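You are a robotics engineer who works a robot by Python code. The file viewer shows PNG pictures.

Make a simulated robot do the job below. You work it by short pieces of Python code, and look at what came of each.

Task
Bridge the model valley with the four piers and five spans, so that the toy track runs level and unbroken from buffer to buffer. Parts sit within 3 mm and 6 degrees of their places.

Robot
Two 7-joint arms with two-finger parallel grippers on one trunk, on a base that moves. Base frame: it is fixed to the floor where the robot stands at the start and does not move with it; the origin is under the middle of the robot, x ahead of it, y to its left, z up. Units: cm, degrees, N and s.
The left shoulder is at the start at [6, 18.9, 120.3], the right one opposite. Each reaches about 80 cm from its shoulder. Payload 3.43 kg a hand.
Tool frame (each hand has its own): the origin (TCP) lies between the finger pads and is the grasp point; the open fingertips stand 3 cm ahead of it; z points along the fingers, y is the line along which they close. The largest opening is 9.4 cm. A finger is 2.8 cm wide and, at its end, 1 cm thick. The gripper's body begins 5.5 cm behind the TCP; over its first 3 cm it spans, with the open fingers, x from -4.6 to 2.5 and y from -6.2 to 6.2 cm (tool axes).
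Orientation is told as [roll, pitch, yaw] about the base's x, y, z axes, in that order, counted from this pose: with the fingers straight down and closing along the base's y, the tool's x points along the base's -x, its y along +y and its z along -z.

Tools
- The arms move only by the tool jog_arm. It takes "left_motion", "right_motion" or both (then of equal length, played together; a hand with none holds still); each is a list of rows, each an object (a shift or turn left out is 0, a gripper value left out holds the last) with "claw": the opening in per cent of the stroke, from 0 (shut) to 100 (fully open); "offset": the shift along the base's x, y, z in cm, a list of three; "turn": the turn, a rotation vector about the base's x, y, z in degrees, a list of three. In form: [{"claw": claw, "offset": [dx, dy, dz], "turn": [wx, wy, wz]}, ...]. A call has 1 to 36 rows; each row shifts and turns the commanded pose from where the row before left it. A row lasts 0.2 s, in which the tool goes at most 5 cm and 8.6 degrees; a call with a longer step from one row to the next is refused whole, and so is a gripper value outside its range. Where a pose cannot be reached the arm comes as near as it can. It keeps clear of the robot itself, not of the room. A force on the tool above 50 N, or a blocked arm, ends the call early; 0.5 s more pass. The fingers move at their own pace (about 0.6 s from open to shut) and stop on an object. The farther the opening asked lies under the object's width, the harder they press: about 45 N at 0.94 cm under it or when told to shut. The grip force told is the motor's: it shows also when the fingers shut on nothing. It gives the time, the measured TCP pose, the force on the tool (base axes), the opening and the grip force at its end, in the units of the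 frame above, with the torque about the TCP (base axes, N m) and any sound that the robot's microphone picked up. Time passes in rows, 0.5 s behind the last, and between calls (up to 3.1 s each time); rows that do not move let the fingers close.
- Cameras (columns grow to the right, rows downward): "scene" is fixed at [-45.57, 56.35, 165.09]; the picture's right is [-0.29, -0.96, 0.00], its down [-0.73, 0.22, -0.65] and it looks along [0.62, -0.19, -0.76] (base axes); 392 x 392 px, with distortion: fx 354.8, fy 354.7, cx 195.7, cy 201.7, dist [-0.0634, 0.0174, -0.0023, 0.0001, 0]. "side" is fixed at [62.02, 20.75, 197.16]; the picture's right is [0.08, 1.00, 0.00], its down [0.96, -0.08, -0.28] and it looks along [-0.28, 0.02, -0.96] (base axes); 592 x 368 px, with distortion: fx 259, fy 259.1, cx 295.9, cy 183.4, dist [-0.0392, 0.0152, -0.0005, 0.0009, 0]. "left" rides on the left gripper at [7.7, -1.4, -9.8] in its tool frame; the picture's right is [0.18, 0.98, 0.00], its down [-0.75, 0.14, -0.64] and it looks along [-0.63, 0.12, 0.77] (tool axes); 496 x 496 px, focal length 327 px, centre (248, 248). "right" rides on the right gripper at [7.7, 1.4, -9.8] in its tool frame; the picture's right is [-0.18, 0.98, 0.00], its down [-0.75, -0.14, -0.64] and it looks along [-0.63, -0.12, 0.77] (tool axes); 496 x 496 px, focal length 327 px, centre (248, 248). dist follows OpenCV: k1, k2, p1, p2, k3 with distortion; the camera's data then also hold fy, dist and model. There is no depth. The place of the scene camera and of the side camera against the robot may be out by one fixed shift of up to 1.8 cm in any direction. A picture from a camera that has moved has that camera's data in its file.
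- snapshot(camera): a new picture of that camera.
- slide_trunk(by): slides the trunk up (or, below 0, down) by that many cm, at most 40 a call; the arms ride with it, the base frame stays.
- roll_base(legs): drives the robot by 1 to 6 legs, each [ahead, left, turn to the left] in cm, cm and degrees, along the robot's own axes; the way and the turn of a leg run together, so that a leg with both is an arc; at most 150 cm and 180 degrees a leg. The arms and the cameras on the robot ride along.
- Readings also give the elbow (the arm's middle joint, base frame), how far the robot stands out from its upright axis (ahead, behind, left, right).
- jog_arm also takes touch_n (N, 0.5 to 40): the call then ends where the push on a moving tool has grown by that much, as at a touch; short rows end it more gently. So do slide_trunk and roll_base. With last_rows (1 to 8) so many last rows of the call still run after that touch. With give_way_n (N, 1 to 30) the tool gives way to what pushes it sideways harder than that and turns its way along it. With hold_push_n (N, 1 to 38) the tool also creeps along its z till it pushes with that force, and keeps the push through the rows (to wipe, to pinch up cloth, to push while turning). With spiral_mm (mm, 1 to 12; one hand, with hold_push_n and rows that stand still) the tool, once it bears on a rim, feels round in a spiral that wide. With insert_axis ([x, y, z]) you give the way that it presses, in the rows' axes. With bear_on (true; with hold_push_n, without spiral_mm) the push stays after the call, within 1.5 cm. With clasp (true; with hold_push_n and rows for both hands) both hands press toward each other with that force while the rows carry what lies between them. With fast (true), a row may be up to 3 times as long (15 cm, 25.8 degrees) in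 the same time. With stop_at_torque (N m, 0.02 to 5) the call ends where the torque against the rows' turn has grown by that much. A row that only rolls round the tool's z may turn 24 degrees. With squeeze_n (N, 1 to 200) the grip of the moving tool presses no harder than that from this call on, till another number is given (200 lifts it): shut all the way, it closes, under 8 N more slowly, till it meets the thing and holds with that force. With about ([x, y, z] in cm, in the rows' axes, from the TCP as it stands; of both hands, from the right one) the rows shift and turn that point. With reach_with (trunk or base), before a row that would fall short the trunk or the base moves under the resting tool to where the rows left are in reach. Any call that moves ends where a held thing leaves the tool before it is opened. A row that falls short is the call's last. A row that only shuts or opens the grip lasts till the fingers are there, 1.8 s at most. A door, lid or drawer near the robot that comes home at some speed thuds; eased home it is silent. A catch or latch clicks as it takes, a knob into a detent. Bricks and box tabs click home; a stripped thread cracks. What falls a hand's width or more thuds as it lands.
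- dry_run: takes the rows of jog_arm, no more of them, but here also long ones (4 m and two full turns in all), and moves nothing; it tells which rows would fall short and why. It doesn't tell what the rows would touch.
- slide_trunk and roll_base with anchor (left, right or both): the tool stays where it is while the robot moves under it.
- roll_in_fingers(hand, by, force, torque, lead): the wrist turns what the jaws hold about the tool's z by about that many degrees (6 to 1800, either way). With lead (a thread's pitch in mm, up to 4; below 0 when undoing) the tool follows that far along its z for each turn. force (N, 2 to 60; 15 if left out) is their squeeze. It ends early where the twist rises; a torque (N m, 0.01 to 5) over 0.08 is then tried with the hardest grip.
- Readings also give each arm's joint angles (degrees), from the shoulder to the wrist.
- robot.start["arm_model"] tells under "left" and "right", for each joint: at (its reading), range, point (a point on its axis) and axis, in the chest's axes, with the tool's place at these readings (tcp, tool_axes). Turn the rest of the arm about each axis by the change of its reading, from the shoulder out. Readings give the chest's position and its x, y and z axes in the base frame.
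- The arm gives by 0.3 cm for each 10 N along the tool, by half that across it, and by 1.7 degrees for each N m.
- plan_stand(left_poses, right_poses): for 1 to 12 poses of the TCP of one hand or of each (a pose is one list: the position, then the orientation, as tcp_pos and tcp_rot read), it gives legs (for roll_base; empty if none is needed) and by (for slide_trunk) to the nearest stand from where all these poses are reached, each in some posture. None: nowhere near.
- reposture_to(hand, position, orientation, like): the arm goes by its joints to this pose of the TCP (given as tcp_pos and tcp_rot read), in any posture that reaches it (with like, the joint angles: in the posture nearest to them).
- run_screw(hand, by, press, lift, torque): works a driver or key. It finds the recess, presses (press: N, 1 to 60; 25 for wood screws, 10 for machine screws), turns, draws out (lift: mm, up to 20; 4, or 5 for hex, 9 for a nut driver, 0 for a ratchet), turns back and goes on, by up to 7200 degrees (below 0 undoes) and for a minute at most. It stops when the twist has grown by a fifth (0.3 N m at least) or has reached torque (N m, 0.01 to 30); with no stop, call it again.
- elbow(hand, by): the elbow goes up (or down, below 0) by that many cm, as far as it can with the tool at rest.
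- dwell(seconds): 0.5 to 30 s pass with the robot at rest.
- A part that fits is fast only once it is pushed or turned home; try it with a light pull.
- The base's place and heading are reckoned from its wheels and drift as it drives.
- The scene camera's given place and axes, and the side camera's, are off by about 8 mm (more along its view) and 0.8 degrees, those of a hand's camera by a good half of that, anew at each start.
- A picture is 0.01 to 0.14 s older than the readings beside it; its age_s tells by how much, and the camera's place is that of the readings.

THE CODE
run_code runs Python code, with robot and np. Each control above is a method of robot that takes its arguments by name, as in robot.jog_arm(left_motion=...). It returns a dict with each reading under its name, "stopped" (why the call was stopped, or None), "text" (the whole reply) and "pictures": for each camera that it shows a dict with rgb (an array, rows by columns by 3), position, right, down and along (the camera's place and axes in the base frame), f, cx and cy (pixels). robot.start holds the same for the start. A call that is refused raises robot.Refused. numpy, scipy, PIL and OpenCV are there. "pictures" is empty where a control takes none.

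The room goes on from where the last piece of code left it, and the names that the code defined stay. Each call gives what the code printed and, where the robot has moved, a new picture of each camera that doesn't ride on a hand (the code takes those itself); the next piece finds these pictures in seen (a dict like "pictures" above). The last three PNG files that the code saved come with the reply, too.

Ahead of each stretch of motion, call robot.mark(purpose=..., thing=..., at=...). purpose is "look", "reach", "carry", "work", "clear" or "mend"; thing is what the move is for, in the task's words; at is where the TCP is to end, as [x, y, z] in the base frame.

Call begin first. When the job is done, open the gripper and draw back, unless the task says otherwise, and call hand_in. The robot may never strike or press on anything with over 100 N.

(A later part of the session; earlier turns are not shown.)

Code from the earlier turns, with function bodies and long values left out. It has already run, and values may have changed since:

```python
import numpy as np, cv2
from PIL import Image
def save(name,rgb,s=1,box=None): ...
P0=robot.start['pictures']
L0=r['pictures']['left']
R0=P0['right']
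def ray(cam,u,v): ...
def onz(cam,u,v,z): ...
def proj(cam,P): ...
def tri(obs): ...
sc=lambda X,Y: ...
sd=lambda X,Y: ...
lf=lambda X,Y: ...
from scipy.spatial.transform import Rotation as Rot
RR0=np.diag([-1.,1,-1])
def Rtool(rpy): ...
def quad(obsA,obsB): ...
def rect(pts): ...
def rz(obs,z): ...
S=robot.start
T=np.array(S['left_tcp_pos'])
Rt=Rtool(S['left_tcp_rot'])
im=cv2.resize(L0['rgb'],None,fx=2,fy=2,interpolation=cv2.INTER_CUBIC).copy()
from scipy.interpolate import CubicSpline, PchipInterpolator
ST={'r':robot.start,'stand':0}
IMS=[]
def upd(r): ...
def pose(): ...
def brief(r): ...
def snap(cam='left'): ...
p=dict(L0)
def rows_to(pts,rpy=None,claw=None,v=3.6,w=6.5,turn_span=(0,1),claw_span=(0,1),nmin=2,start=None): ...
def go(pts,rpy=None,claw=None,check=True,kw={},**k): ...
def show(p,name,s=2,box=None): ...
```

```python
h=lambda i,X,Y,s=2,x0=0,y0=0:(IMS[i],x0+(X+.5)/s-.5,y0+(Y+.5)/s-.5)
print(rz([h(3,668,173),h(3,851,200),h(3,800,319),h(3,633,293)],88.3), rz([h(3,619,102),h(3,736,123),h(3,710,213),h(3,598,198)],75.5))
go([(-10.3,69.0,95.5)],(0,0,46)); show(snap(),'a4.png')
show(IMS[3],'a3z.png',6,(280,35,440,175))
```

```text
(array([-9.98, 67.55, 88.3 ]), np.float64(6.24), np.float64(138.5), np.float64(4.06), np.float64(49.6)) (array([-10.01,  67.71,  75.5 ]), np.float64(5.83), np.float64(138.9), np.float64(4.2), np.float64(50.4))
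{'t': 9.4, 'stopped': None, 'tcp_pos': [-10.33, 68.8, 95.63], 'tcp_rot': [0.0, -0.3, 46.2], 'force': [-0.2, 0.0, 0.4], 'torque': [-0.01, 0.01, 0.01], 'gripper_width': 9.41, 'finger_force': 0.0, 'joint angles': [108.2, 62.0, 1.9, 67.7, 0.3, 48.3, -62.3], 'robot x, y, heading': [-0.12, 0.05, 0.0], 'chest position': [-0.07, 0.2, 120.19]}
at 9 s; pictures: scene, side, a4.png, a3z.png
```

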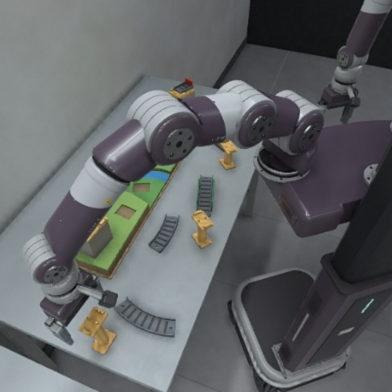

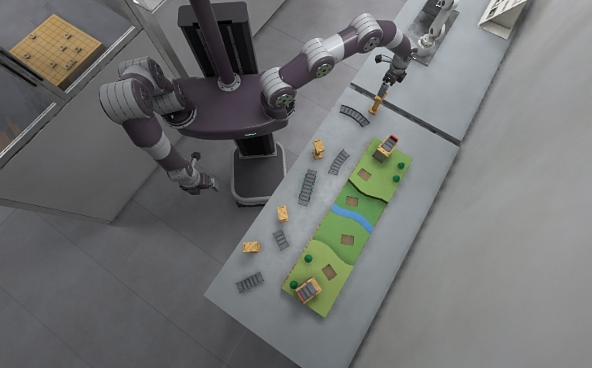

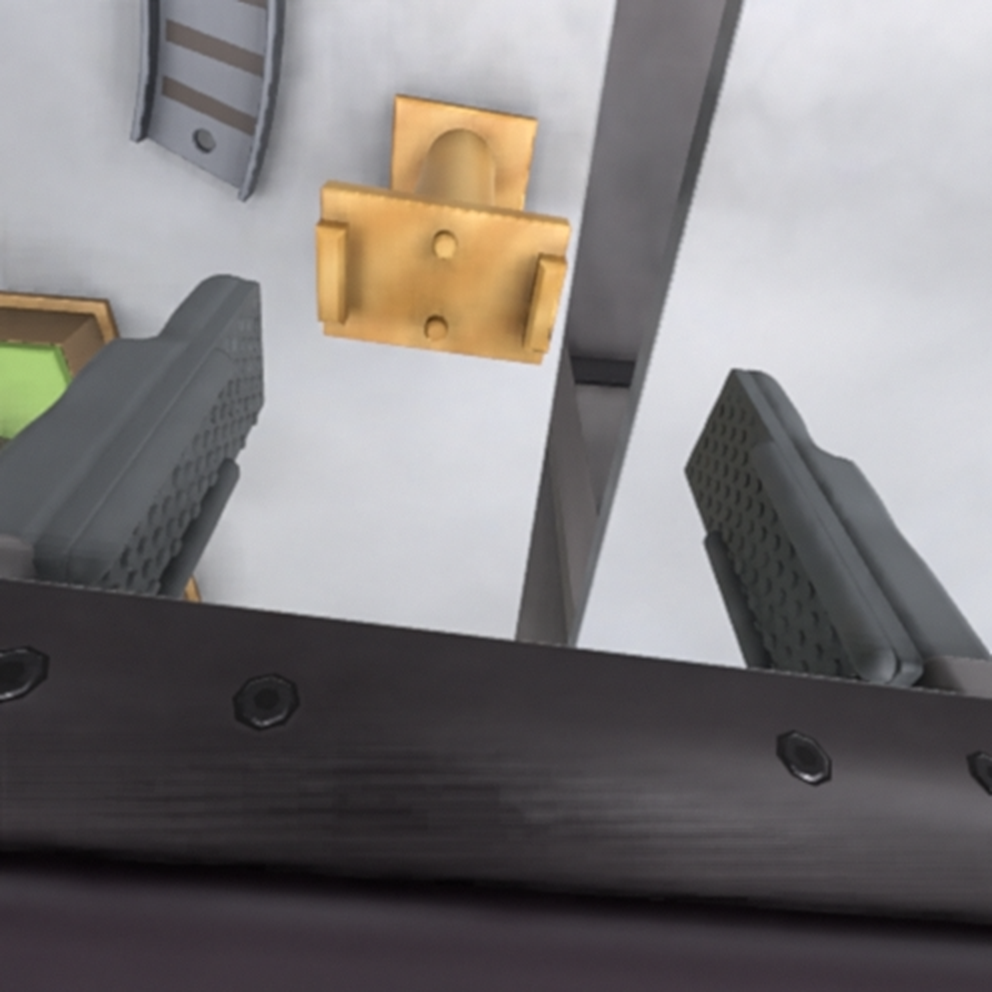

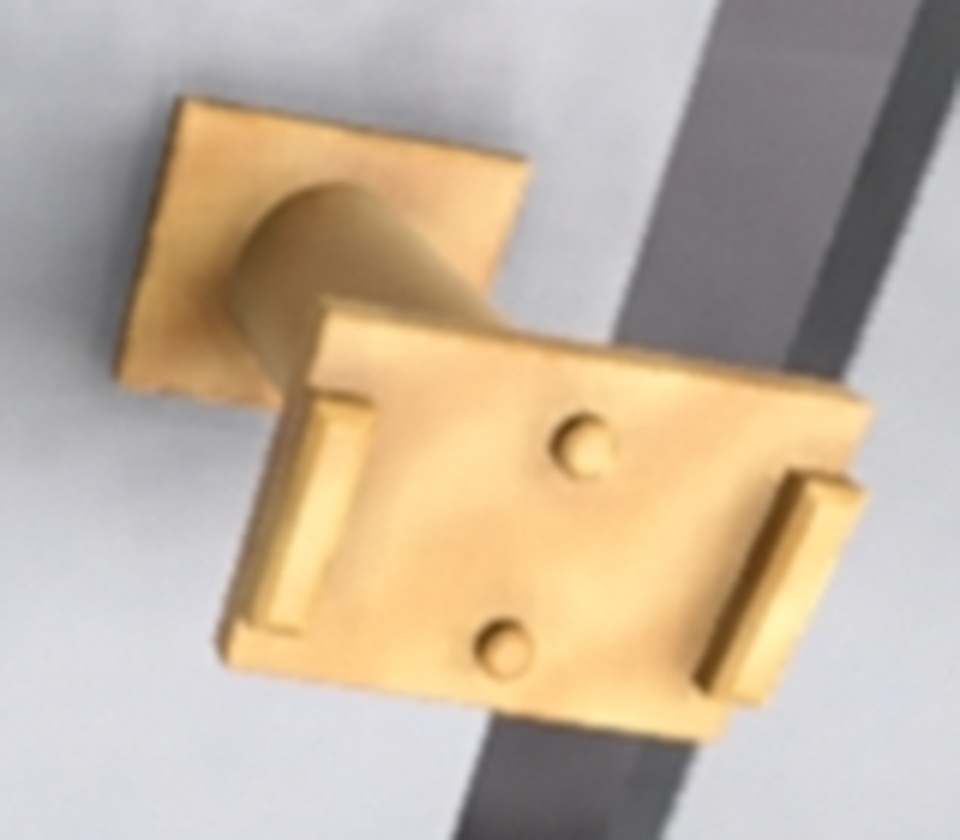

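```python
from scipy.ndimage import map_coordinates, gaussian_filter
from scipy.optimize import least_squares
for p in IMS:
    print(p['id'],p['R'].T@(p['position']-p['T']),np.round(Rot.from_matrix(p['R'].T@np.array([p['right'],p['down'],p['along']]).T).as_euler('xyz',degrees=True),2))
def chan(p,mode):
    a=p['rgb'].astype(float)
    if mode=='g': return (a[...,1]-a[...,0])[...,None]
    if mode=='o': return (a[...,0]-a[...,2])[...,None]
    if mode=='l': return a.mean(2)[...,None]
    return a
def edgepts(A,a,b,rng=2.0,t0=.12,t1=.88,sign=0):
    a=np.array(a,float);b=np.array(b,float);L=np.linalg.norm(b-a);d=(b-a)/L;n=np.array([-d[1],d[0]])
    s=np.arange(-rng-.5,rng+.51,.1);out=[]
    for t in np.linspace(t0,t1,max(4,int(L*(t1-t0)))):
        q=a+t*(b-a); pr=0
        if not(1<q[0]<A.shape[1]-2 and 1<q[1]<A.shape[0]-2): continue
        for k in(-.7,0,.7):
            X=q+k*d+s[:,None]*n
            pr=pr+np.stack([map_coordinates(A[...,c],[X[:,1],X[:,0]],order=3 if False else 1,mode='nearest') for c in range(A.shape[2])],1)
        g=pr[10:]-pr[:-10]; g=np.linalg.norm(g,axis=1) if sign==0 else sign*g[:,0]; ss=s[5:-5]
        i=np.argmax(g); w=np.clip(g-0.6*g[i],0,None)*(abs(ss-ss[i])<1.3)
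        if w.sum()>0: out.append(q+n*(w@ss)/w.sum())
    return np.array(out)
def fitline(P):
    w=np.ones(len(P))
    for _ in range(6):
        c=(w@P)/w.sum();u,s,vt=np.linalg.svd((P-c)*np.sqrt(w)[:,None],full_matrices=False);n=vt[1];r=(P-c)@n;w=1/(1+(r/.3)**2)
    return n,n@c
def refine(p,pts,mode='rgb',closed=True,s=2,rng=2.0):
    A=chan(p,mode);P=(np.array(pts,float)+.5)/s-.5;N=len(P)
    for it in range(2):
        Ls=[fitline(edgepts(A,P[i],P[(i+1)%N],rng if it==0 else 1.2)) for i in range(N if closed else N-1)]
        Q=P.copy()
        for i in range(N):
            if not closed and i in(0,N-1):
                n,c=Ls[0 if i==0 else -1];Q[i]=P[i]-n*(n@P[i]-c);continue
            (n1,c1),(n2,c2)=Ls[i-1],Ls[i];Q[i]=np.linalg.solve([n1,n2],[c1,c2])
        P=Q
    return P
OBS={}   # (name,img)->(u,v,sigma)
def add(i,names,P,sig=.4):
    for n,q in zip(names.split(),P):
        if n!='_': OBS[(n,i)]=(float(q[0]),float(q[1]),sig)
def addp(i,s=2,x0=0,y0=0,sig=.8,**k):
    for n,(X,Y) in k.items(): OBS[(n,i)]=(x0+(X+.5)/s-.5,y0+(Y+.5)/s-.5,sig)
def addr(i,names,pts,mode='g',closed=True,sig=.4,s=2,rng=2.0): add(i,names,refine(IMS[i],pts,mode,closed,s,rng),sig)
# socket corners: 0 = upstream(Ab1 side)/near, 1 = upstream/far, 2 = downstream/far, 3 = downstream/near
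addr(0,'C0 C1 C2 C3',[(895,307),(976,355),(906,420),(829,377)])
addr(0,'D0 D1 D2 D3',[(658,520),(673,587),(603,602),(581,538)])
addr(1,'B0 B1 B2 B3',[(650,227),(715,295),(657,345),(593,285)])
addr(1,'C0 C1 C2 C3',[(430,454),(496,499),(457,531),(394,490)])
addr(1,'_ A3 A2 A1 _',[(980,73),(897,103),(892,228),(986,199),(991,130)],closed=False)
addr(1,'_ D3 D0 _',[(212,600),(198,572),(258,569),(271,606)],closed=False)
addr(2,'A0 A1 A2 A3',[(485,335),(489,422),(417,423),(405,337)])
addr(2,'_ B1 B2 _',[(270,397),(302,431),(258,457),(246,446)],closed=False)
def montage(items,name,R=12,z=8,cols=6):
    tiles=[]
    for (n,i,u,v) in items:
        A=IMS[i]['rgb'] if isinstance(i,int) else i['rgb']
        M=np.array([[z,0,(R-u)*z],[0,z,(R-v)*z]],float)
        t=cv2.warpAffine(np.ascontiguousarray(A),M,(2*R*z,2*R*z),flags=cv2.INTER_CUBIC)
        c=R*z
        for a,b in[((c-14,c),(c-4,c)),((c+4,c),(c+14,c)),((c,c-14),(c,c-4)),((c,c+4),(c,c+14))]: cv2.line(t,a,b,(255,0,0),1)
        cv2.putText(t,f'{n}@{i if isinstance(i,int) else ""}',(3,14),0,.5,(255,0,255),1); cv2.rectangle(t,(0,0),(2*R*z-1,2*R*z-1),(0,0,0),1)
        tiles.append(t)
    while len(tiles)%cols: tiles.append(np.zeros_like(tiles[0]))
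    Image.fromarray(np.vstack([np.hstack(tiles[k:k+cols]) for k in range(0,len(tiles),cols)])).save(name)
montage([(n,i,u,v) for (n,i),(u,v,s) in OBS.items()],'m1.png')
k0=set(OBS)
addp(2,plate=(818,189),terA=(837,224),abN=(323,311),abF=(421,586),rv1=(113,328),rv2=(53,337),rv3=(257,580),rv4=(215,585),S2a=(520,78),S2b=(288,123),ab1base=(793,326))
addp(3,plate=(336,280),terA=(312,319),S1a=(452,140),P1pa=(755,219),P1pb=(728,287),P1b0=(619,102),P1b1=(736,123),P1c2=(800,319),P1c3=(636,292),ab1base=(288,406))
addp(4,plate=(107,301),terA=(60,347),S1a=(204,140),P1pa=(444,246),P1pb=(435,329),P1b0=(396,95),P1b1=(537,118),P1c2=(541,364),P1c3=(324,335))
addp(1,abN=(791,96),abF=(856,456),rv1=(513,221),rv2=(449,252),rv3=(641,502),rv4=(593,517),P3b=(62,130))
addp(0,P3b=(81,233))
montage([(n,i,u,v) for (n,i),(u,v,s) in sorted(OBS.items()) if (n,i) not in k0],'m2.png')
show(IMS[4],'a4z.png',6,(145,35,305,195))
```

```text
0 [ 7.7  -1.54 -9.82] [-39.94  -0.11  79.32]
1 [ 7.81 -1.52 -9.83] [-39.87  -0.12  79.42]
2 [  7.76  -1.37 -10.02] [-39.89  -0.05  79.52]
3 [  7.84  -1.43 -10.01] [-39.94   0.07  79.27]
4 [ 7.69 -1.23 -9.95] [-39.86  -0.04  79.48]
at 9 s; pictures: m1.png, m2.png, a4z.png
```

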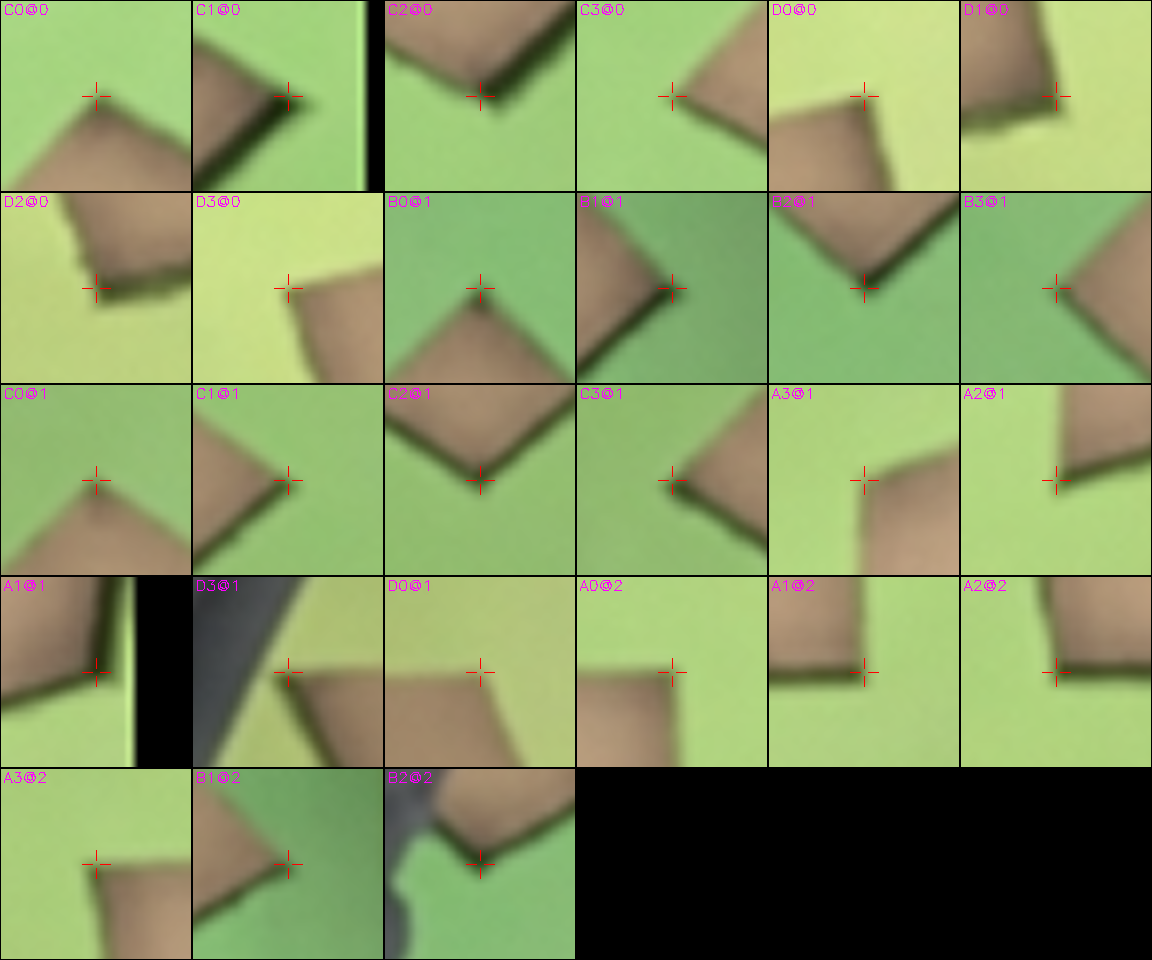

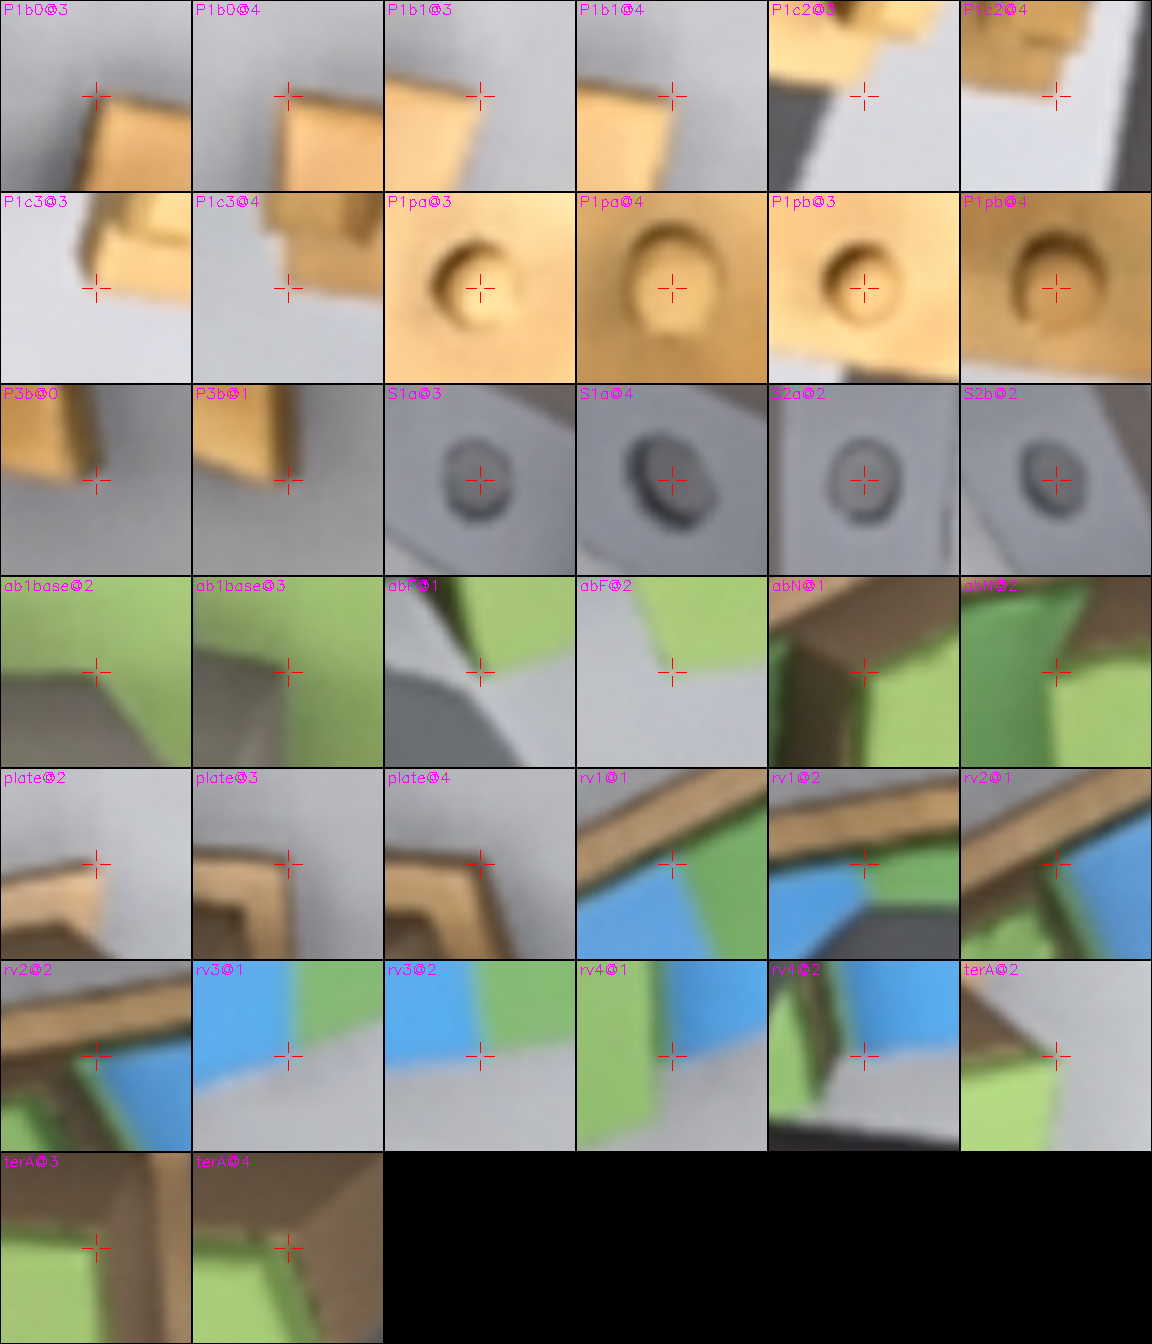

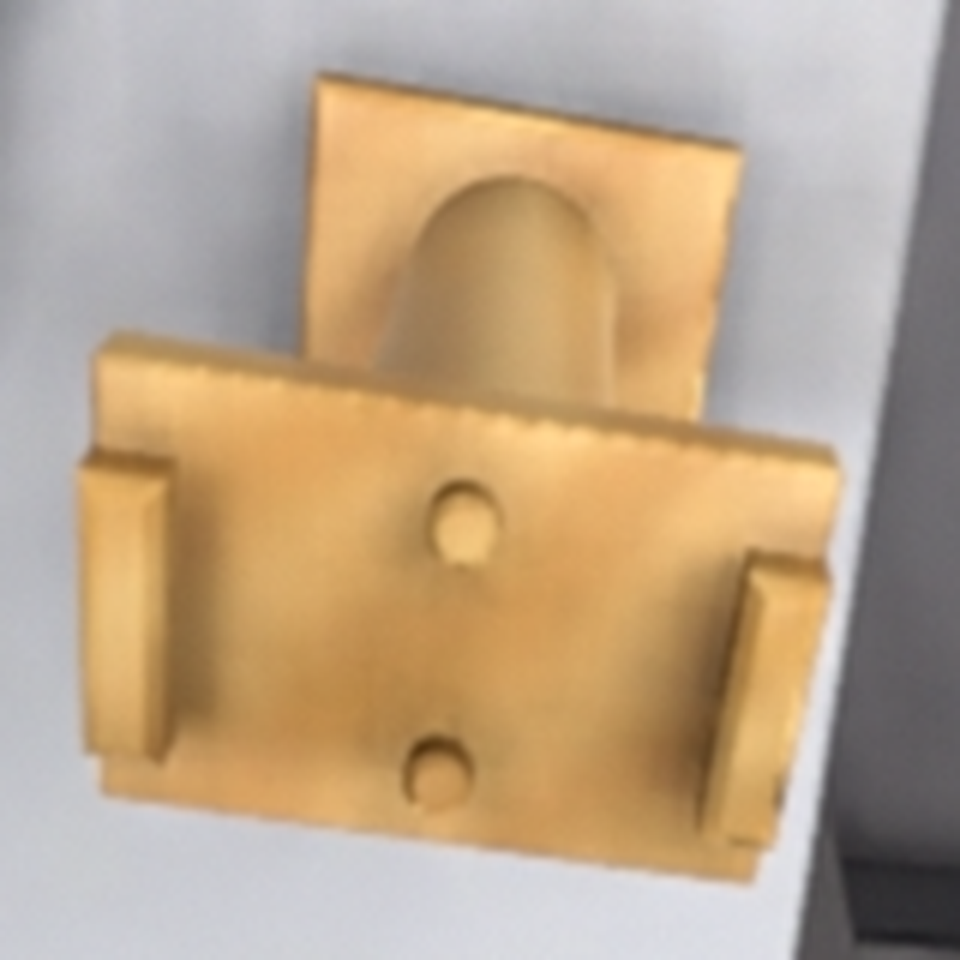

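```python
def refine(p,pts,mode='G',closed=True,s=2,rng=2.0,sign=-1):
    A=p['rgb'].astype(float)[...,1:2] if mode=='G' else chan(p,mode)
    P=(np.array(pts,float)+.5)/s-.5;N=len(P)
    area=np.sum(P[:,0]*np.roll(P[:,1],-1)-P[:,1]*np.roll(P[:,0],-1)); sg=sign*np.sign(area)
    for it in range(2):
        Ls=[fitline(edgepts(A,P[i],P[(i+1)%N],rng if it==0 else 1.2,sign=sg)) for i in range(N if closed else N-1)]
        Q=P.copy()
        for i in range(N):
            if not closed and i in(0,N-1):
                n,c=Ls[0 if i==0 else -1];Q[i]=P[i]-n*(n@P[i]-c);continue
            (n1,c1),(n2,c2)=Ls[i-1],Ls[i];Q[i]=np.linalg.solve([n1,n2],[c1,c2])
        P=Q
    return P
def addr(i,names,pts,mode='G',closed=True,sig=.4,s=2,rng=2.0,sign=-1): add(i,names,refine(IMS[i],pts,mode,closed,s,rng,sign),sig)
addr(0,'C0 C1 C2 C3',[(895,307),(976,355),(906,420),(829,377)])
addr(0,'D0 D1 D2 D3',[(658,520),(673,587),(603,602),(581,538)])
addr(1,'B0 B1 B2 B3',[(650,227),(715,295),(657,345),(593,285)])
addr(1,'C0 C1 C2 C3',[(430,454),(496,499),(457,531),(394,490)])
addr(1,'_ A3 A2 A1 _',[(980,73),(897,103),(892,228),(986,199),(990,150)],closed=False)
addr(1,'_ D3 D0 _',[(212,600),(198,572),(258,569),(271,606)],closed=False)
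addr(2,'A0 A1 A2 A3',[(485,335),(489,422),(417,423),(405,337)])
addr(2,'_ B1 B2 _',[(270,397),(302,431),(258,457),(246,446)],closed=False)
def nudge(n,i,dx,dy,z=8,sig=.5):
    u,v,s=OBS[(n,i)];OBS[(n,i)]=(u+dx/z,v+dy/z,sig)
for a in [('P1b0',3,3,2),('P1b0',4,-2,0),('P1b1',3,7,4),('P1b1',4,5,7),('P1c2',3,-5,-5),('P1c2',4,0,3),('P1c3',3,-3,0),('P1c3',4,-5,0),('P1pa',3,4,3),('P1pa',4,1,6),('P1pb',3,4,3),('P1pb',4,0,8),
          ('P3b',0,-22,3),('P3b',1,-14,6),('S1a',3,-2,0),('S1a',4,0,1),('abN',1,5,12),('abN',2,-7,8),('abF',1,3,7),('abF',2,-5,4),('plate',2,8,2),('plate',3,-2,0),('plate',4,-6,3),('rv1',1,-3,-2),('rv1',2,-3,-4),('rv3',1,6,-7),('rv3',2,3,-3),('terA',2,2,3),('terA',3,-2,2),('terA',4,-24,12),('ab1base',2,0,0),('ab1base',3,0,0)]: nudge(*a)
for n in('rv2','rv4'):
    for i in(1,2): OBS.pop((n,i))
Cs=np.array([[51.36,23.35,97.84],[36,38,103],[17,50,103],[-3,63,101],[-10.3,69,95.5]])
cmd=[np.zeros(3)]
for k in range(1,5): cmd.append(cmd[-1]+Cs[k]-IMS[k-1]['T'])
RC=lambda p:np.array([p['right'],p['down'],p['along']]).T
Rnom=Rot.from_euler('xyz',[-39.9,-.05,79.4],degrees=True).as_matrix()
for k,p in enumerate(IMS):
    Rt=RC(p)@Rnom.T
    print(k,p['T']-cmd[k],p['position']-Rt@np.array([7.7,-1.4,-9.8])-cmd[k])
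```

```text
0 [51.36 23.35 97.84] [51.37 23.21 97.86]
1 [51.17 23.34 98.03] [51.1  23.18 98.05]
2 [51.15 23.22 97.9 ] [51.09 23.2  98.12]
3 [51.19 23.29 97.72] [51.09 23.19 97.93]
4 [51.16 23.09 97.85] [51.05 23.2  98.  ]
at 9 s; pictures: none, as the robot has not moved
```

```python
FIX={'scene':P0['scene'],'side':P0['side']}
def addf(cam,fn,sig=.7,**k):
    for n,(X,Y) in k.items():
        c,u,v=fn(X,Y); OBS[(n,cam)]=(u,v,sig)
addf('scene',sc,A3=(466,601),A2=(414,578),A1=(379,611),A0=(433,636),B0=(518,526),B1=(452,528),B2=(456,495),B3=(518,492),C0=(531,370),C1=(469,374),C2=(471,344),C3=(529,341),terA=(351,838),terAF=(98,746),terD=(753,178),terDF=(567,140),abN=(514,577),abF=(287,507),S1a=(412,985),S1b=(603,1071),S2a=(546,748),S2b=(609,634),plate=(363,874),cdN=(668,319),cdF=(468,264),rv1=(587,486),rv3=(372,427))
addf('side',sd,A0=(816,490),A1=(857,524),A2=(830,555),A3=(786,520),B0=(733,631),B1=(792,635),B2=(788,682),B3=(728,679),C0=(708,820),C1=(772,825),C2=(768,879),C3=(703,874),D0=(646,970),D1=(684,1021),D2=(648,1053),D3=(609,1000),terA=(875,337),terAF=(1064,442),terD=(410,1092),terDF=(625,1240),abN=(747,543),abF=(943,662),S1a=(828,266),S1b=(712,194),S2a=(727,420),S2b=(666,511),cdN=(562,848),cdF=(769,980),rv1=(672,667),rv3=(869,792))
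addp(0,cdN=(601,302),terD=(257,572))
addp(1,cdF=(391,624),sig=1.5)
CAL={'X':np.zeros(7),'scene':np.zeros(6),'side':np.zeros(6),'stand':{0:np.zeros(3)},'im':{}}
PT={}
def corr(p,C=None):
    C=C or CAL
    if isinstance(p,str):
        q=dict(FIX[p]);x=C[p];R=RC(q)@Rot.from_rotvec(x[3:],degrees=True).as_matrix();pos=q['position']+x[:3]
    else:
        q=dict(p);X=C['X'];R0=RC(p);e=C['im'].get(p['id'],np.zeros(6))
        pos=p['position']+R0@X[:3]+e[:3];R=Rot.from_rotvec(e[3:],degrees=True).as_matrix()@R0@Rot.from_rotvec(X[3:6],degrees=True).as_matrix();q['f']=p['f']*(1+X[6]/100)
        s=C['stand'].get(p['stand'],np.zeros(3));Rz=Rot.from_euler('z',s[2],degrees=True).as_matrix();c0=np.array([40,35,0.])
        pos=Rz@(pos-c0)+c0+np.r_[s[:2],0];R=Rz@R
    q.update(position=pos,right=R[:,0],down=R[:,1],along=R[:,2]);return q
CONS=[]
def c_sock(P):
    r=[];dims=[]
    for k in 'ABCD':
        q=np.array([P[k+str(j)] for j in range(4)])
        r+=list((q[:,2]-q[:,2].mean())/.02); r+=list((q[0]+q[2]-q[1]-q[3])[:2]/.02)
        e1=(q[1]-q[0]+q[2]-q[3])/2;e2=(q[3]-q[0]+q[2]-q[1])/2
        r.append(e1@e2/20/.004);dims.append([np.linalg.norm(e1),np.linalg.norm(e2)])
    dims=np.array(dims);r+=list(((dims-dims.mean(0))/.02).ravel())
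    for a,bs in[('A0',['terA','terAF','abN','abF','ab1base']),('D0',['terD','terDF','cdN','cdF']),('B0',['rv1','rv3'])]:
        r+=[(P[a][2]-P[b][2])/.08 for b in bs]
    return r
CONS.append(c_sock)
def BA(verbose=True):
    from collections import Counter
    cnt=Counter(n for n,i in OBS); names=[n for n in cnt if cnt[n]>=2]
    ob=[(n,i)+OBS[(n,i)] for n,i in OBS if n in names]
    ids=sorted({i for n,i,*_ in ob if isinstance(i,int)}); stands=sorted({IMS[i]['stand'] for i in ids}-{0})
    cam=lambda i,C:corr(IMS[i] if isinstance(i,int) else i,C)
    for n in names:
        if n not in PT: PT[n]=tri([(cam(i,CAL),u,v) for m,i,u,v,s in ob if m==n])[0]
    x0=np.r_[CAL['X'],CAL['scene'],CAL['side'],np.ravel([CAL['im'].get(i,np.zeros(6)) for i in ids]),np.ravel([CAL['stand'].get(s,np.zeros(3)) for s in stands]),np.ravel([PT[n] for n in names])]
    pri=np.r_[[.3]*3,[.35]*3,.15,([1.2]*3+[.6]*3)*2,([.04]*3+[.08]*3)*len(ids),[2,2,2]*len(stands)]
    grp={}
    for n,i,u,v,s in ob: grp.setdefault(i,[]).append((names.index(n),u,v,s))
    grp={i:np.array(g) for i,g in grp.items()}
    def unpack(x):
        C={'X':x[:7],'scene':x[7:13],'side':x[13:19]};k=19
        C['im']={i:x[k+6*j:k+6*j+6] for j,i in enumerate(ids)};k+=6*len(ids)
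        C['stand']={s:x[k+3*j:k+3*j+3] for j,s in enumerate(stands)};C['stand'][0]=np.zeros(3);k+=3*len(stands)
        return C,x[k:].reshape(-1,3)
    def res(x):
        C,Q=unpack(x);r=[x[:len(pri)]/pri]
        for i,g in grp.items():
            e=((proj(cam(i,C),Q[g[:,0].astype(int)])-g[:,1:3])/g[:,3:4]).ravel(); r.append(np.sign(e)*np.sqrt(8*(np.sqrt(1+e*e/4)-1)+1e-18))
        P=dict(zip(names,Q))
        for c in CONS: r.append(np.array(c(P)))
        return np.concatenate(r)
    s=least_squares(res,x0,method='lm',max_nfev=20000)
    C,Q=unpack(s.x);CAL.update(C);PT.update(dict(zip(names,Q)))
    cov=np.linalg.inv(s.jac.T@s.jac);sd_=np.sqrt(np.diag(cov))
    if verbose:
        print('cost',round(2*s.cost,1),'dof',len(s.fun)-len(s.x));print('X',C['X'],'+-',sd_[:7]);print('X tool',Rnom@C['X'][:3]);print('scene',C['scene'],'side',C['side'],'stand',C['stand'])
        for i,g in grp.items():
            e=proj(cam(i,C),Q[g[:,0].astype(int)])-g[:,1:3]
            print(i,'rms',np.sqrt((e**2).mean()).round(2),C['im'].get(i,''),[(names[int(a[0])],b.round(1).tolist()) for a,b in zip(g,e) if np.linalg.norm(b)>2.5*a[3]])
    return dict(zip(names,sd_[len(pri):].reshape(-1,3)))
SD=BA()
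def sock(k): return rect(np.array([PT[k+str(j)] for j in range(4)]))
for k in 'ABCD': print(k,sock(k),SD[k+'0'])
for n in PT:
    if n[0] not in 'ABCD': print(n,PT[n],SD[n])
```

```text
cost 371.2 dof 172
X [-0.17  0.46  0.28  0.06  0.43 -0.14  0.05] +- [0.23 0.26 0.28 0.19 0.18 0.13 0.15]
X tool [-0.55 -0.07 -0.08]
scene [-0.4  -1.16  0.3   0.86  0.19 -0.31] side [-0.56 -0.04 -1.39 -0.07 -0.04  0.09] stand {0: array([0., 0., 0.])}
0 rms 6.93 [-0.03 -0.06 -0.03  0.05 -0.07  0.12] [('P3b', [32.5, 1.7])]
1 rms 0.51 [ 0.04  0.06  0.01 -0.05  0.02 -0.05] [('P3b', [-0.7, -2.6])]
2 rms 0.25 [-0.01  0.01  0.02  0.02  0.04 -0.  ] []
3 rms 0.17 [ 0.    0.01 -0.01 -0.01  0.03 -0.02] []
4 rms 0.11 [ 0.   -0.03  0.01 -0.03 -0.03 -0.02] []
scene rms 0.47  []
side rms 0.46  []
A (array([26.72, 55.33, 81.18]), np.float64(5.52), np.float64(44.3), np.float64(4.17), np.float64(-45.7)) [0.27 0.28 0.32]
B (array([38.27, 48.51, 78.34]), np.float64(5.53), np.float64(74.7), np.float64(4.18), np.float64(-15.3)) [0.28 0.28 0.33]
C (array([55.53, 43.64, 79.8 ]), np.float64(5.52), np.float64(74.6), np.float64(4.17), np.float64(-15.4)) [0.3  0.3  0.33]
D (array([68.14, 33.77, 82.6 ]), np.float64(5.52), np.float64(30.0), np.float64(4.17), np.float64(-60.0)) [0.35 0.31 0.35]
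plate [ 7.19 63.46 77.21] [0.26 0.29 0.32]
terA [ 7.88 63.52 81.05] [0.26 0.28 0.31]
abN [28.07 47.95 81.15] [0.26 0.27 0.32]
abF [40.79 64.48 81.19] [0.32 0.35 0.32]
rv1 [38.38 40.   78.29] [0.28 0.28 0.34]
rv3 [51.12 56.55 78.35] [0.35 0.35 0.34]
S2a [14.1  48.81 77.12] [0.25 0.27 0.49]
S2b [22.95 41.85 77.39] [0.29 0.26 0.52]
ab1base [12.12 66.41 81.22] [0.28 0.3  0.32]
S1a [-1.73 61.4  77.26] [0.25 0.27 0.37]
P1pa [-10.33  66.66  89.77] [0.24 0.27 0.32]
P1pb [-8.86 68.29 89.78] [0.25 0.27 0.32]
P1b0 [-8.9  64.26 77.18] [0.24 0.27 0.4 ]
P1b1 [-12.98  67.81  77.56] [0.25 0.29 0.42]
P1c2 [-10.57  70.87  89.35] [0.25 0.29 0.33]
P1c3 [-6.17 66.86 89.47] [0.25 0.27 0.32]
P3b [-2561.06  2801.97  6213.73] [ 5865.64  6261.1  13793.15]
terAF [20.48 79.95 81.17] [0.39 0.4  0.32]
terD [72.7  13.83 82.6 ] [0.39 0.31 0.36]
terDF [85.29 30.16 82.59] [0.49 0.41 0.36]
S1b [-11.16  50.83  77.39] [0.32 0.31 0.6 ]
cdN [54.06 27.98 82.57] [0.3  0.28 0.36]
cdF [66.46 44.29 82.59] [0.41 0.37 0.36]
at 9 s; pictures: none, as the robot has not moved
```

```python
for i in(0,1): OBS.pop(('P3b',i))
PT.pop('P3b')
z3=lambda X,Y:(280+(X+.5)/6-.5,35+(Y+.5)/6-.5)
z4=lambda X,Y:(145+(X+.5)/6-.5,35+(Y+.5)/6-.5)
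add(3,'P1b0 P1b1 P1b3 P1c0 P1c1 P1c2 P1c3',[z3(185,99),z3(531,162),z3(120,384),z3(329,311),z3(874,407),z3(719,744),z3(229,667)],.4)
add(4,'P1b0 P1b1 P1c0 P1c1 P1c2 P1c3',[z4(316,78),z4(744,151),z4(93,356),z4(841,468),z4(755,884),z4(103,795)],.4)
addf('scene',sc,P1c0=(353,1011),P1c1=(288,1107),P1c2=(236,1078),P1c3=(302,987),P1b3=(340,1073),P1b0=(385,1100),P1b1=(335,1172))
def c_p1(P):
    r=[];q=np.array([P['P1c'+str(j)] for j in range(4)])
    r+=list((q[:,2]-q[:,2].mean())/.02); r+=list((q[0]+q[2]-q[1]-q[3])[:2]/.02)
    b=np.array([P['P1b0'],P['P1b1'],P['P1b3']]);r+=list((b[:,2]-b[:,2].mean())/.02)
    r+=list(((b[1]+b[2])/2-q.mean(0))[:2]/.02); r+=list(((P['P1pa']+P['P1pb'])/2-q.mean(0))[:2]/.02)
    return r
CONS.append(c_p1)
SD=BA()
for k in 'ABCD': print(k,sock(k))
print('cap',rect(np.array([PT['P1c'+str(j)] for j in range(4)])))
print('foot',rect(np.array([PT['P1b0'],PT['P1b1'],PT['P1b1']+PT['P1b3']-PT['P1b0'],PT['P1b3']])))
print('pegs',PT['P1pa'],PT['P1pb'],np.linalg.norm(PT['P1pa']-PT['P1pb']))
scC=lambda X,Y:(corr('scene'),)+sc(X,Y)[1:]
sdC=lambda X,Y:(corr('side'),)+sd(X,Y)[1:]
for n,a,b in[('P1',(294,1047),(906,128)),('P2',(731,638),(595,379)),('P3',(835,345),(415,719)),('P4',(928,208),(257,884)),('Ab1peg',(312,623),(906,412)),('Ab2peg',(620,137),(578,1078))]:
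    print(n,tri([scC(*a),sdC(*b)]))
# finger corners in tool frame
def camtool():
    R=Rnom@Rot.from_rotvec(CAL['X'][3:6],degrees=True).as_matrix()
    return dict(position=np.array([7.7,-1.4,-9.8])+Rnom@CAL['X'][:3],right=R[:,0],down=R[:,1],along=R[:,2],f=327.4*(1+CAL['X'][6]/100),cx=248.,cy=248.)
for z in(2,2.5,3):
    print(z,[onz(camtool(),X/2-.25,Y/2-.25,z) for X,Y in[(259,283),(264,407),(733,369),(685,470)]])
show(IMS[4],'f1.png',6,(60,120,160,260));show(IMS[4],'f2.png',6,(325,170,425,310))
save('side1.png',seen['side']['rgb'],8,(228,130,360,300))
```

```text
cost 105.5 dof 199
X [-0.07  0.42  0.25  0.14  0.22 -0.17  0.06] +- [0.23 0.25 0.28 0.14 0.15 0.12 0.14]
X tool [-0.49  0.02 -0.07]
scene [-0.27 -1.12  0.2   0.84  0.25 -0.36] side [-0.59 -0.03 -1.27 -0.07 -0.1   0.1 ] stand {0: array([0., 0., 0.])}
0 rms 0.16 [-0.01 -0.03  0.   -0.05 -0.   -0.  ] []
1 rms 0.26 [ 0.02  0.02 -0.02  0.04 -0.02  0.02] []
2 rms 0.24 [-0.01  0.02  0.01  0.03  0.04  0.03] []
3 rms 0.22 [ 0.    0.01  0.   -0.    0.03 -0.01] []
4 rms 0.2 [ 0.   -0.02 -0.   -0.03 -0.04 -0.02] []
scene rms 0.53  [('P1b3', [-1.6, -0.8])]
side rms 0.46  []
A (array([26.65, 55.27, 81.17]), np.float64(5.5), np.float64(44.2), np.float64(4.17), np.float64(-45.8))
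B (array([38.17, 48.43, 78.37]), np.float64(5.51), np.float64(74.6), np.float64(4.17), np.float64(-15.3))
C (array([55.54, 43.61, 79.65]), np.float64(5.51), np.float64(74.4), np.float64(4.17), np.float64(-15.5))
D (array([68.13, 33.69, 82.49]), np.float64(5.5), np.float64(29.8), np.float64(4.17), np.float64(-60.2))
cap (array([-9.67, 67.44, 89.32]), np.float64(5.93), np.float64(138.4), np.float64(3.75), np.float64(48.8))
foot (array([-9.67, 67.45, 77.47]), np.float64(5.36), np.float64(138.4), np.float64(3.98), np.float64(48.6))
pegs [-10.39  66.64  89.73] [-8.92 68.25 89.75] 2.1852801219524434
P1 (array([-9.73, 67.41, 89.14]), [0.1, 0.1])
P2 (array([12.82, 34.99, 86.88]), [0.03, 0.03])
P3 (array([42.4 , 16.23, 85.31]), [0.11, 0.11])
P4 (array([55.29,  2.52, 88.26]), [0.19, 0.19])
Ab1peg (array([19.67, 62.33, 89.85]), [0.54, 0.54])
Ab2peg (array([72.17, 27.27, 89.91]), [0.26, 0.26])
2 [array([ 1.74, -4.81,  2.  ]), array([-1.  , -4.81,  2.  ]), array([1.72, 4.56, 2.  ]), array([-0.91,  4.56,  2.  ])]
2.5 [array([ 1.51, -4.95,  2.5 ]), array([-1.34, -4.96,  2.5 ]), array([1.49, 4.82, 2.5 ]), array([-1.25,  4.81,  2.5 ])]
3 [array([ 1.28, -5.1 ,  3.  ]), array([-1.69, -5.1 ,  3.  ]), array([1.26, 5.07, 3.  ]), array([-1.59,  5.06,  3.  ])]
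at 9 s; pictures: f1.png, f2.png, side1.png
```

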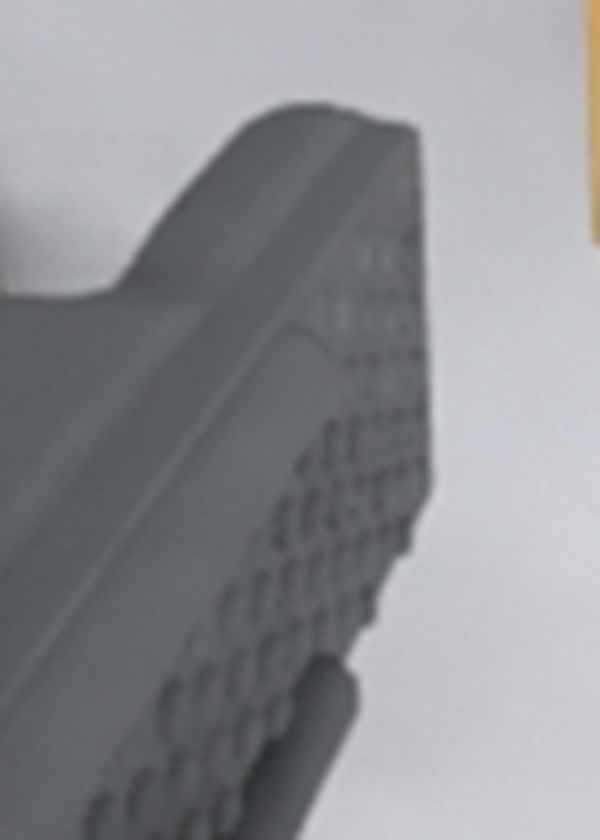

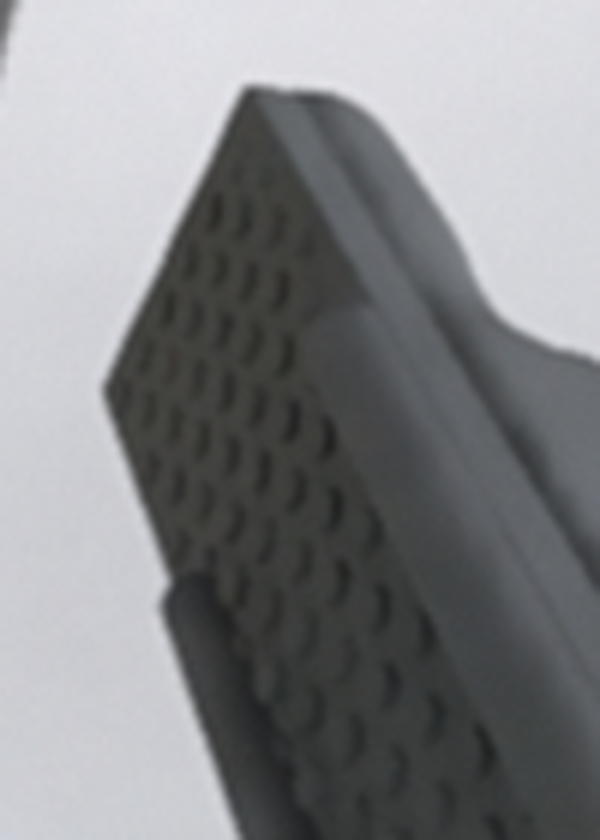

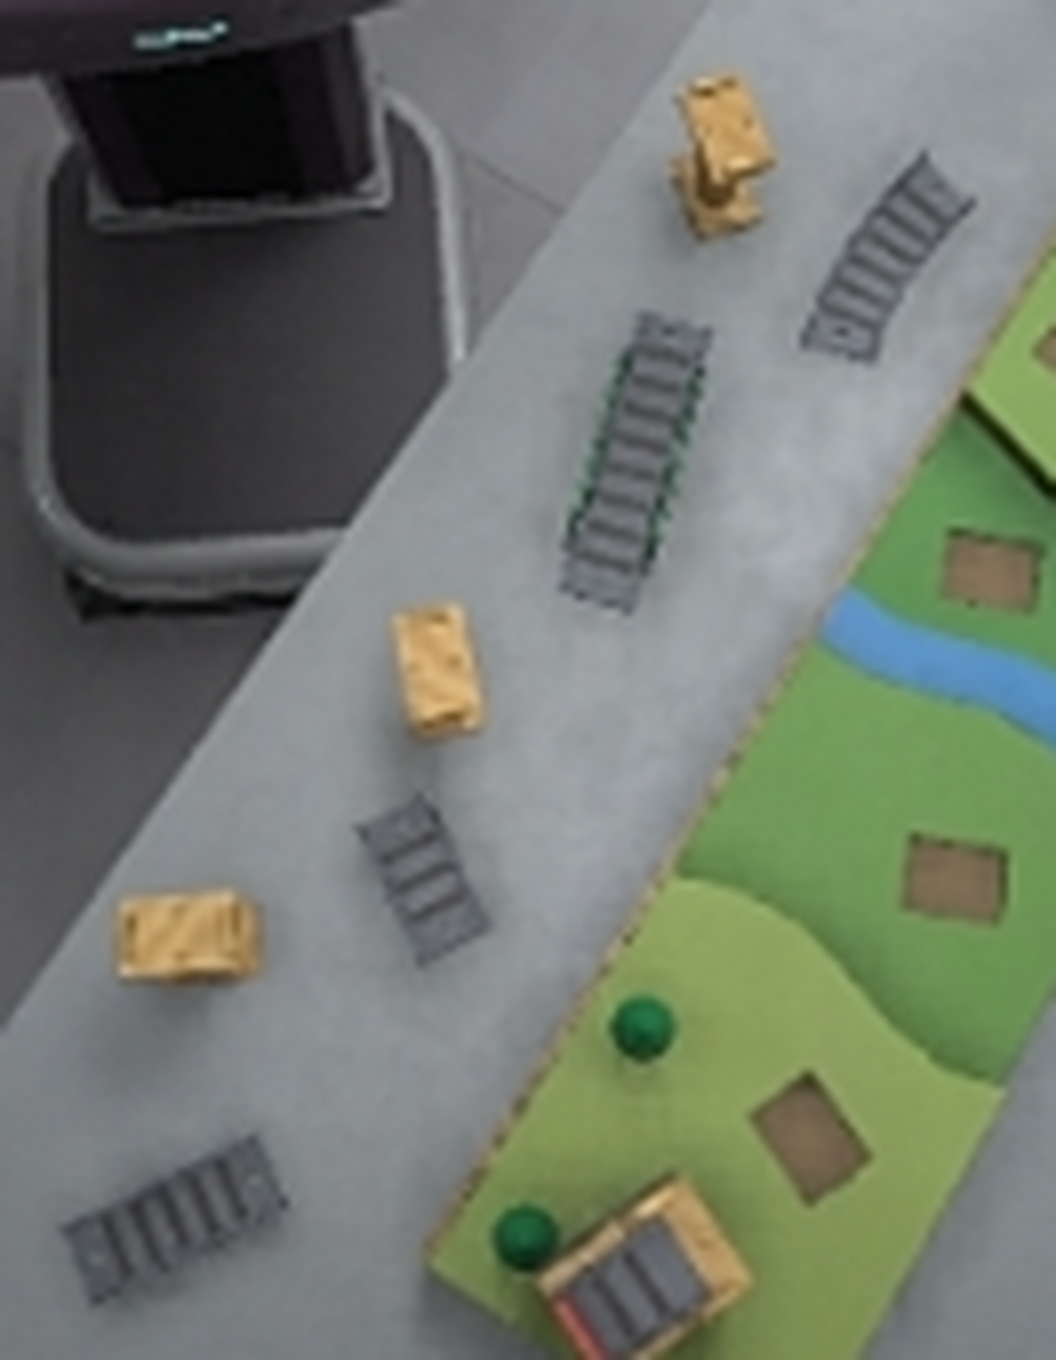

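```python
Rnom=Rot.from_euler('xyz',[-39.92,0,79.41],degrees=True).as_matrix()
def toolof(p):
    Rt=RC(p)@Rnom.T; return np.array(p['position'])-Rt@np.array([7.7,-1.4,-9.8]),Rt
def pose():
    p=robot.snapshot(camera='left')['pictures']['left'];T,Rt=toolof(p)
    return T,Rot.from_matrix(Rt@RR0.T).as_euler('xyz',degrees=True)
def snap(cam='left'):
    p=dict(robot.snapshot(camera=cam)['pictures'][cam]);T,Rt=toolof(p)
    p.update(T=T,R=Rt,stand=ST['stand'],id=len(IMS),w=ST['r']['left_gripper_width']);IMS.append(p)
    print('img',p['id'],T,Rot.from_matrix(Rt@RR0.T).as_euler('xyz',degrees=True)); return p
for p in IMS:
    p['T'],p['R']=toolof(p); print(p['T'],Rot.from_matrix(p['R']@RR0.T).as_euler('xyz',degrees=True))
GC=np.array([0.05,-0.05,0])
yaw=48.5; tgt=np.array([-9.67,67.44,90.5])-Rtool([0,0,yaw])@GC
robot.mark(purpose='reach',thing='tallest pier',at=tgt.tolist())
go([tgt+[0,0,2.8],tgt],(0,0,yaw),claw=85,v=2.0,turn_span=(0,.6))
show(snap(),'b1.png')
```

```text
[51.37 23.2  97.86] [-0.11 -0.04 -0.01]
[ 35.74  37.82 103.21] [-0.23  0.02 15.19]
[ 16.92  49.85 103.09] [-0.16  0.12 31.69]
[ -3.06  62.97 101.03] [ 0.08  0.09 46.24]
[-10.44  68.9   95.77] [-0.05 -0.24 46.13]
{'t': 10.5, 'stopped': None, 'tcp_pos': [-9.51, 67.66, 90.31], 'tcp_rot': [0.0, 0.2, 48.3], 'force': [-0.1, 0.5, 1.3], 'torque': [-0.01, 0.03, -0.03], 'gripper_width': 8.01, 'finger_force': 0.1, 'joint angles': [107.7, 65.2, 5.1, 68.6, -0.2, 41.2, -59.2], 'robot x, y, heading': [-0.12, 0.05, 0.0], 'chest position': [-0.06, 0.19, 120.19]}
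img 5 [-9.5  67.41 90.46] [ 0.05  0.14 48.31]
at 10 s; pictures: scene, side, b1.png
```

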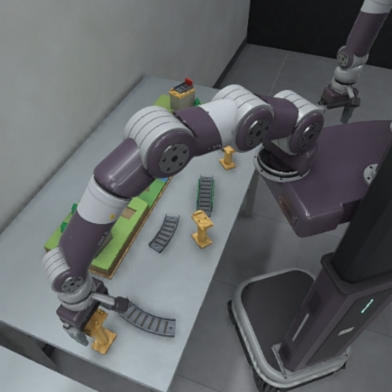

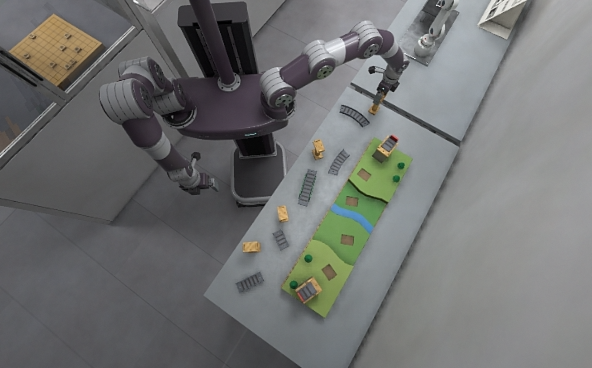

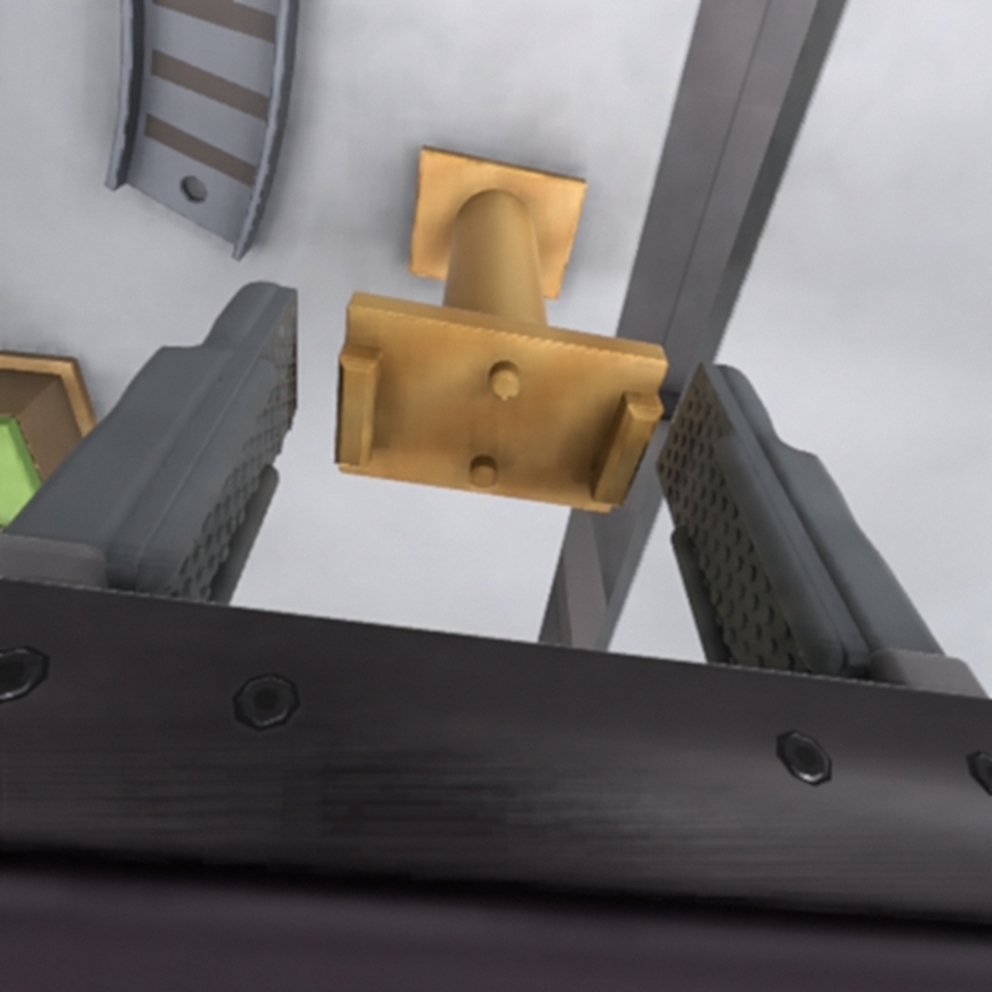

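```python
addr(5,'P1b3 P1b0 P1b1 P1b2',[(410,274),(421,148),(587,182),(557,299)],mode='o',closed=False,sign=1)
print([OBS[(n,5)] for n in 'P1b3 P1b0 P1b1 P1b2'.split()])
OBS.pop(('P1b2',5))
addp(5,P1c0=(347,307),P1c1=(669,364),P1c2=(609,513),P1c3=(340,470),P1pa=(505,382),P1pb=(482,473),S1a=(194,189),plate=(75,361),terA=(14,421),sig=.7)
SD=BA()
p=IMS[5]
for n in 'P1c0 P1c1 P1c2 P1c3 P1b0 P1b1'.split(): print(n,p['R'].T@(PT[n]-p['T']))
for z in(2.3,2.5):
    print(z,[onz(camtool(),X/2-.25,Y/2-.25,z) for X,Y in[(296,290),(297,412),(702,363),(657,465)]])
montage([(n,i,u,v) for (n,i),(u,v,s) in sorted(OBS.items(),key=str) if i==5],'m2.png')
```

```text
[(203.6299616331267, 136.6287706378417, 0.4), (210.50177627571819, 73.0821086751935, 0.4), (293.68418582380383, 90.42647902735466, 0.4), (278.1686606402044, 149.22849714000046, 0.4)]
cost 157.3 dof 223
X [-0.02  0.59  0.41  0.23  0.17 -0.21  0.07] +- [0.22 0.25 0.27 0.13 0.14 0.12 0.14]
X tool [-0.71  0.12 -0.06]
scene [-0.09 -0.94  0.09  0.86  0.28 -0.37] side [-0.37  0.02 -1.16 -0.07 -0.09  0.1 ] stand {0: array([0., 0., 0.])}
0 rms 0.16 [-0.01 -0.02  0.   -0.04 -0.   -0.  ] []
1 rms 0.26 [ 0.02  0.02 -0.02  0.04 -0.02  0.01] []
2 rms 0.24 [-0.01  0.01  0.01  0.02  0.04  0.02] []
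3 rms 0.27 [ 0.01 -0.01 -0.01 -0.03  0.02 -0.02] []
4 rms 0.32 [ 0.06 -0.07 -0.02 -0.06 -0.   -0.01] []
scene rms 0.55  [('P1b3', [-1.7, -1.0])]
side rms 0.46  []
5 rms 0.69 [-0.08  0.08  0.03  0.06 -0.03  0.01] [('terA', [-2.2, 1.0])]
P1c0 [ 1.78 -2.83  1.09]
P1c1 [1.79 3.07 1.1 ]
P1c2 [-1.94  3.1   1.08]
P1c3 [-1.93 -2.81  1.09]
P1b0 [ 1.91 -2.57 12.88]
P1b1 [ 1.91  2.79 12.89]
2.3 [array([ 1.39, -4.11,  2.3 ]), array([-1.39, -4.1 ,  2.3 ]), array([1.39, 4.11, 2.3 ]), array([-1.29,  4.1 ,  2.3 ])]
2.5 [array([ 1.3 , -4.16,  2.5 ]), array([-1.53, -4.15,  2.5 ]), array([1.3, 4.2, 2.5]), array([-1.43,  4.18,  2.5 ])]
at 10 s; pictures: m2.png
```

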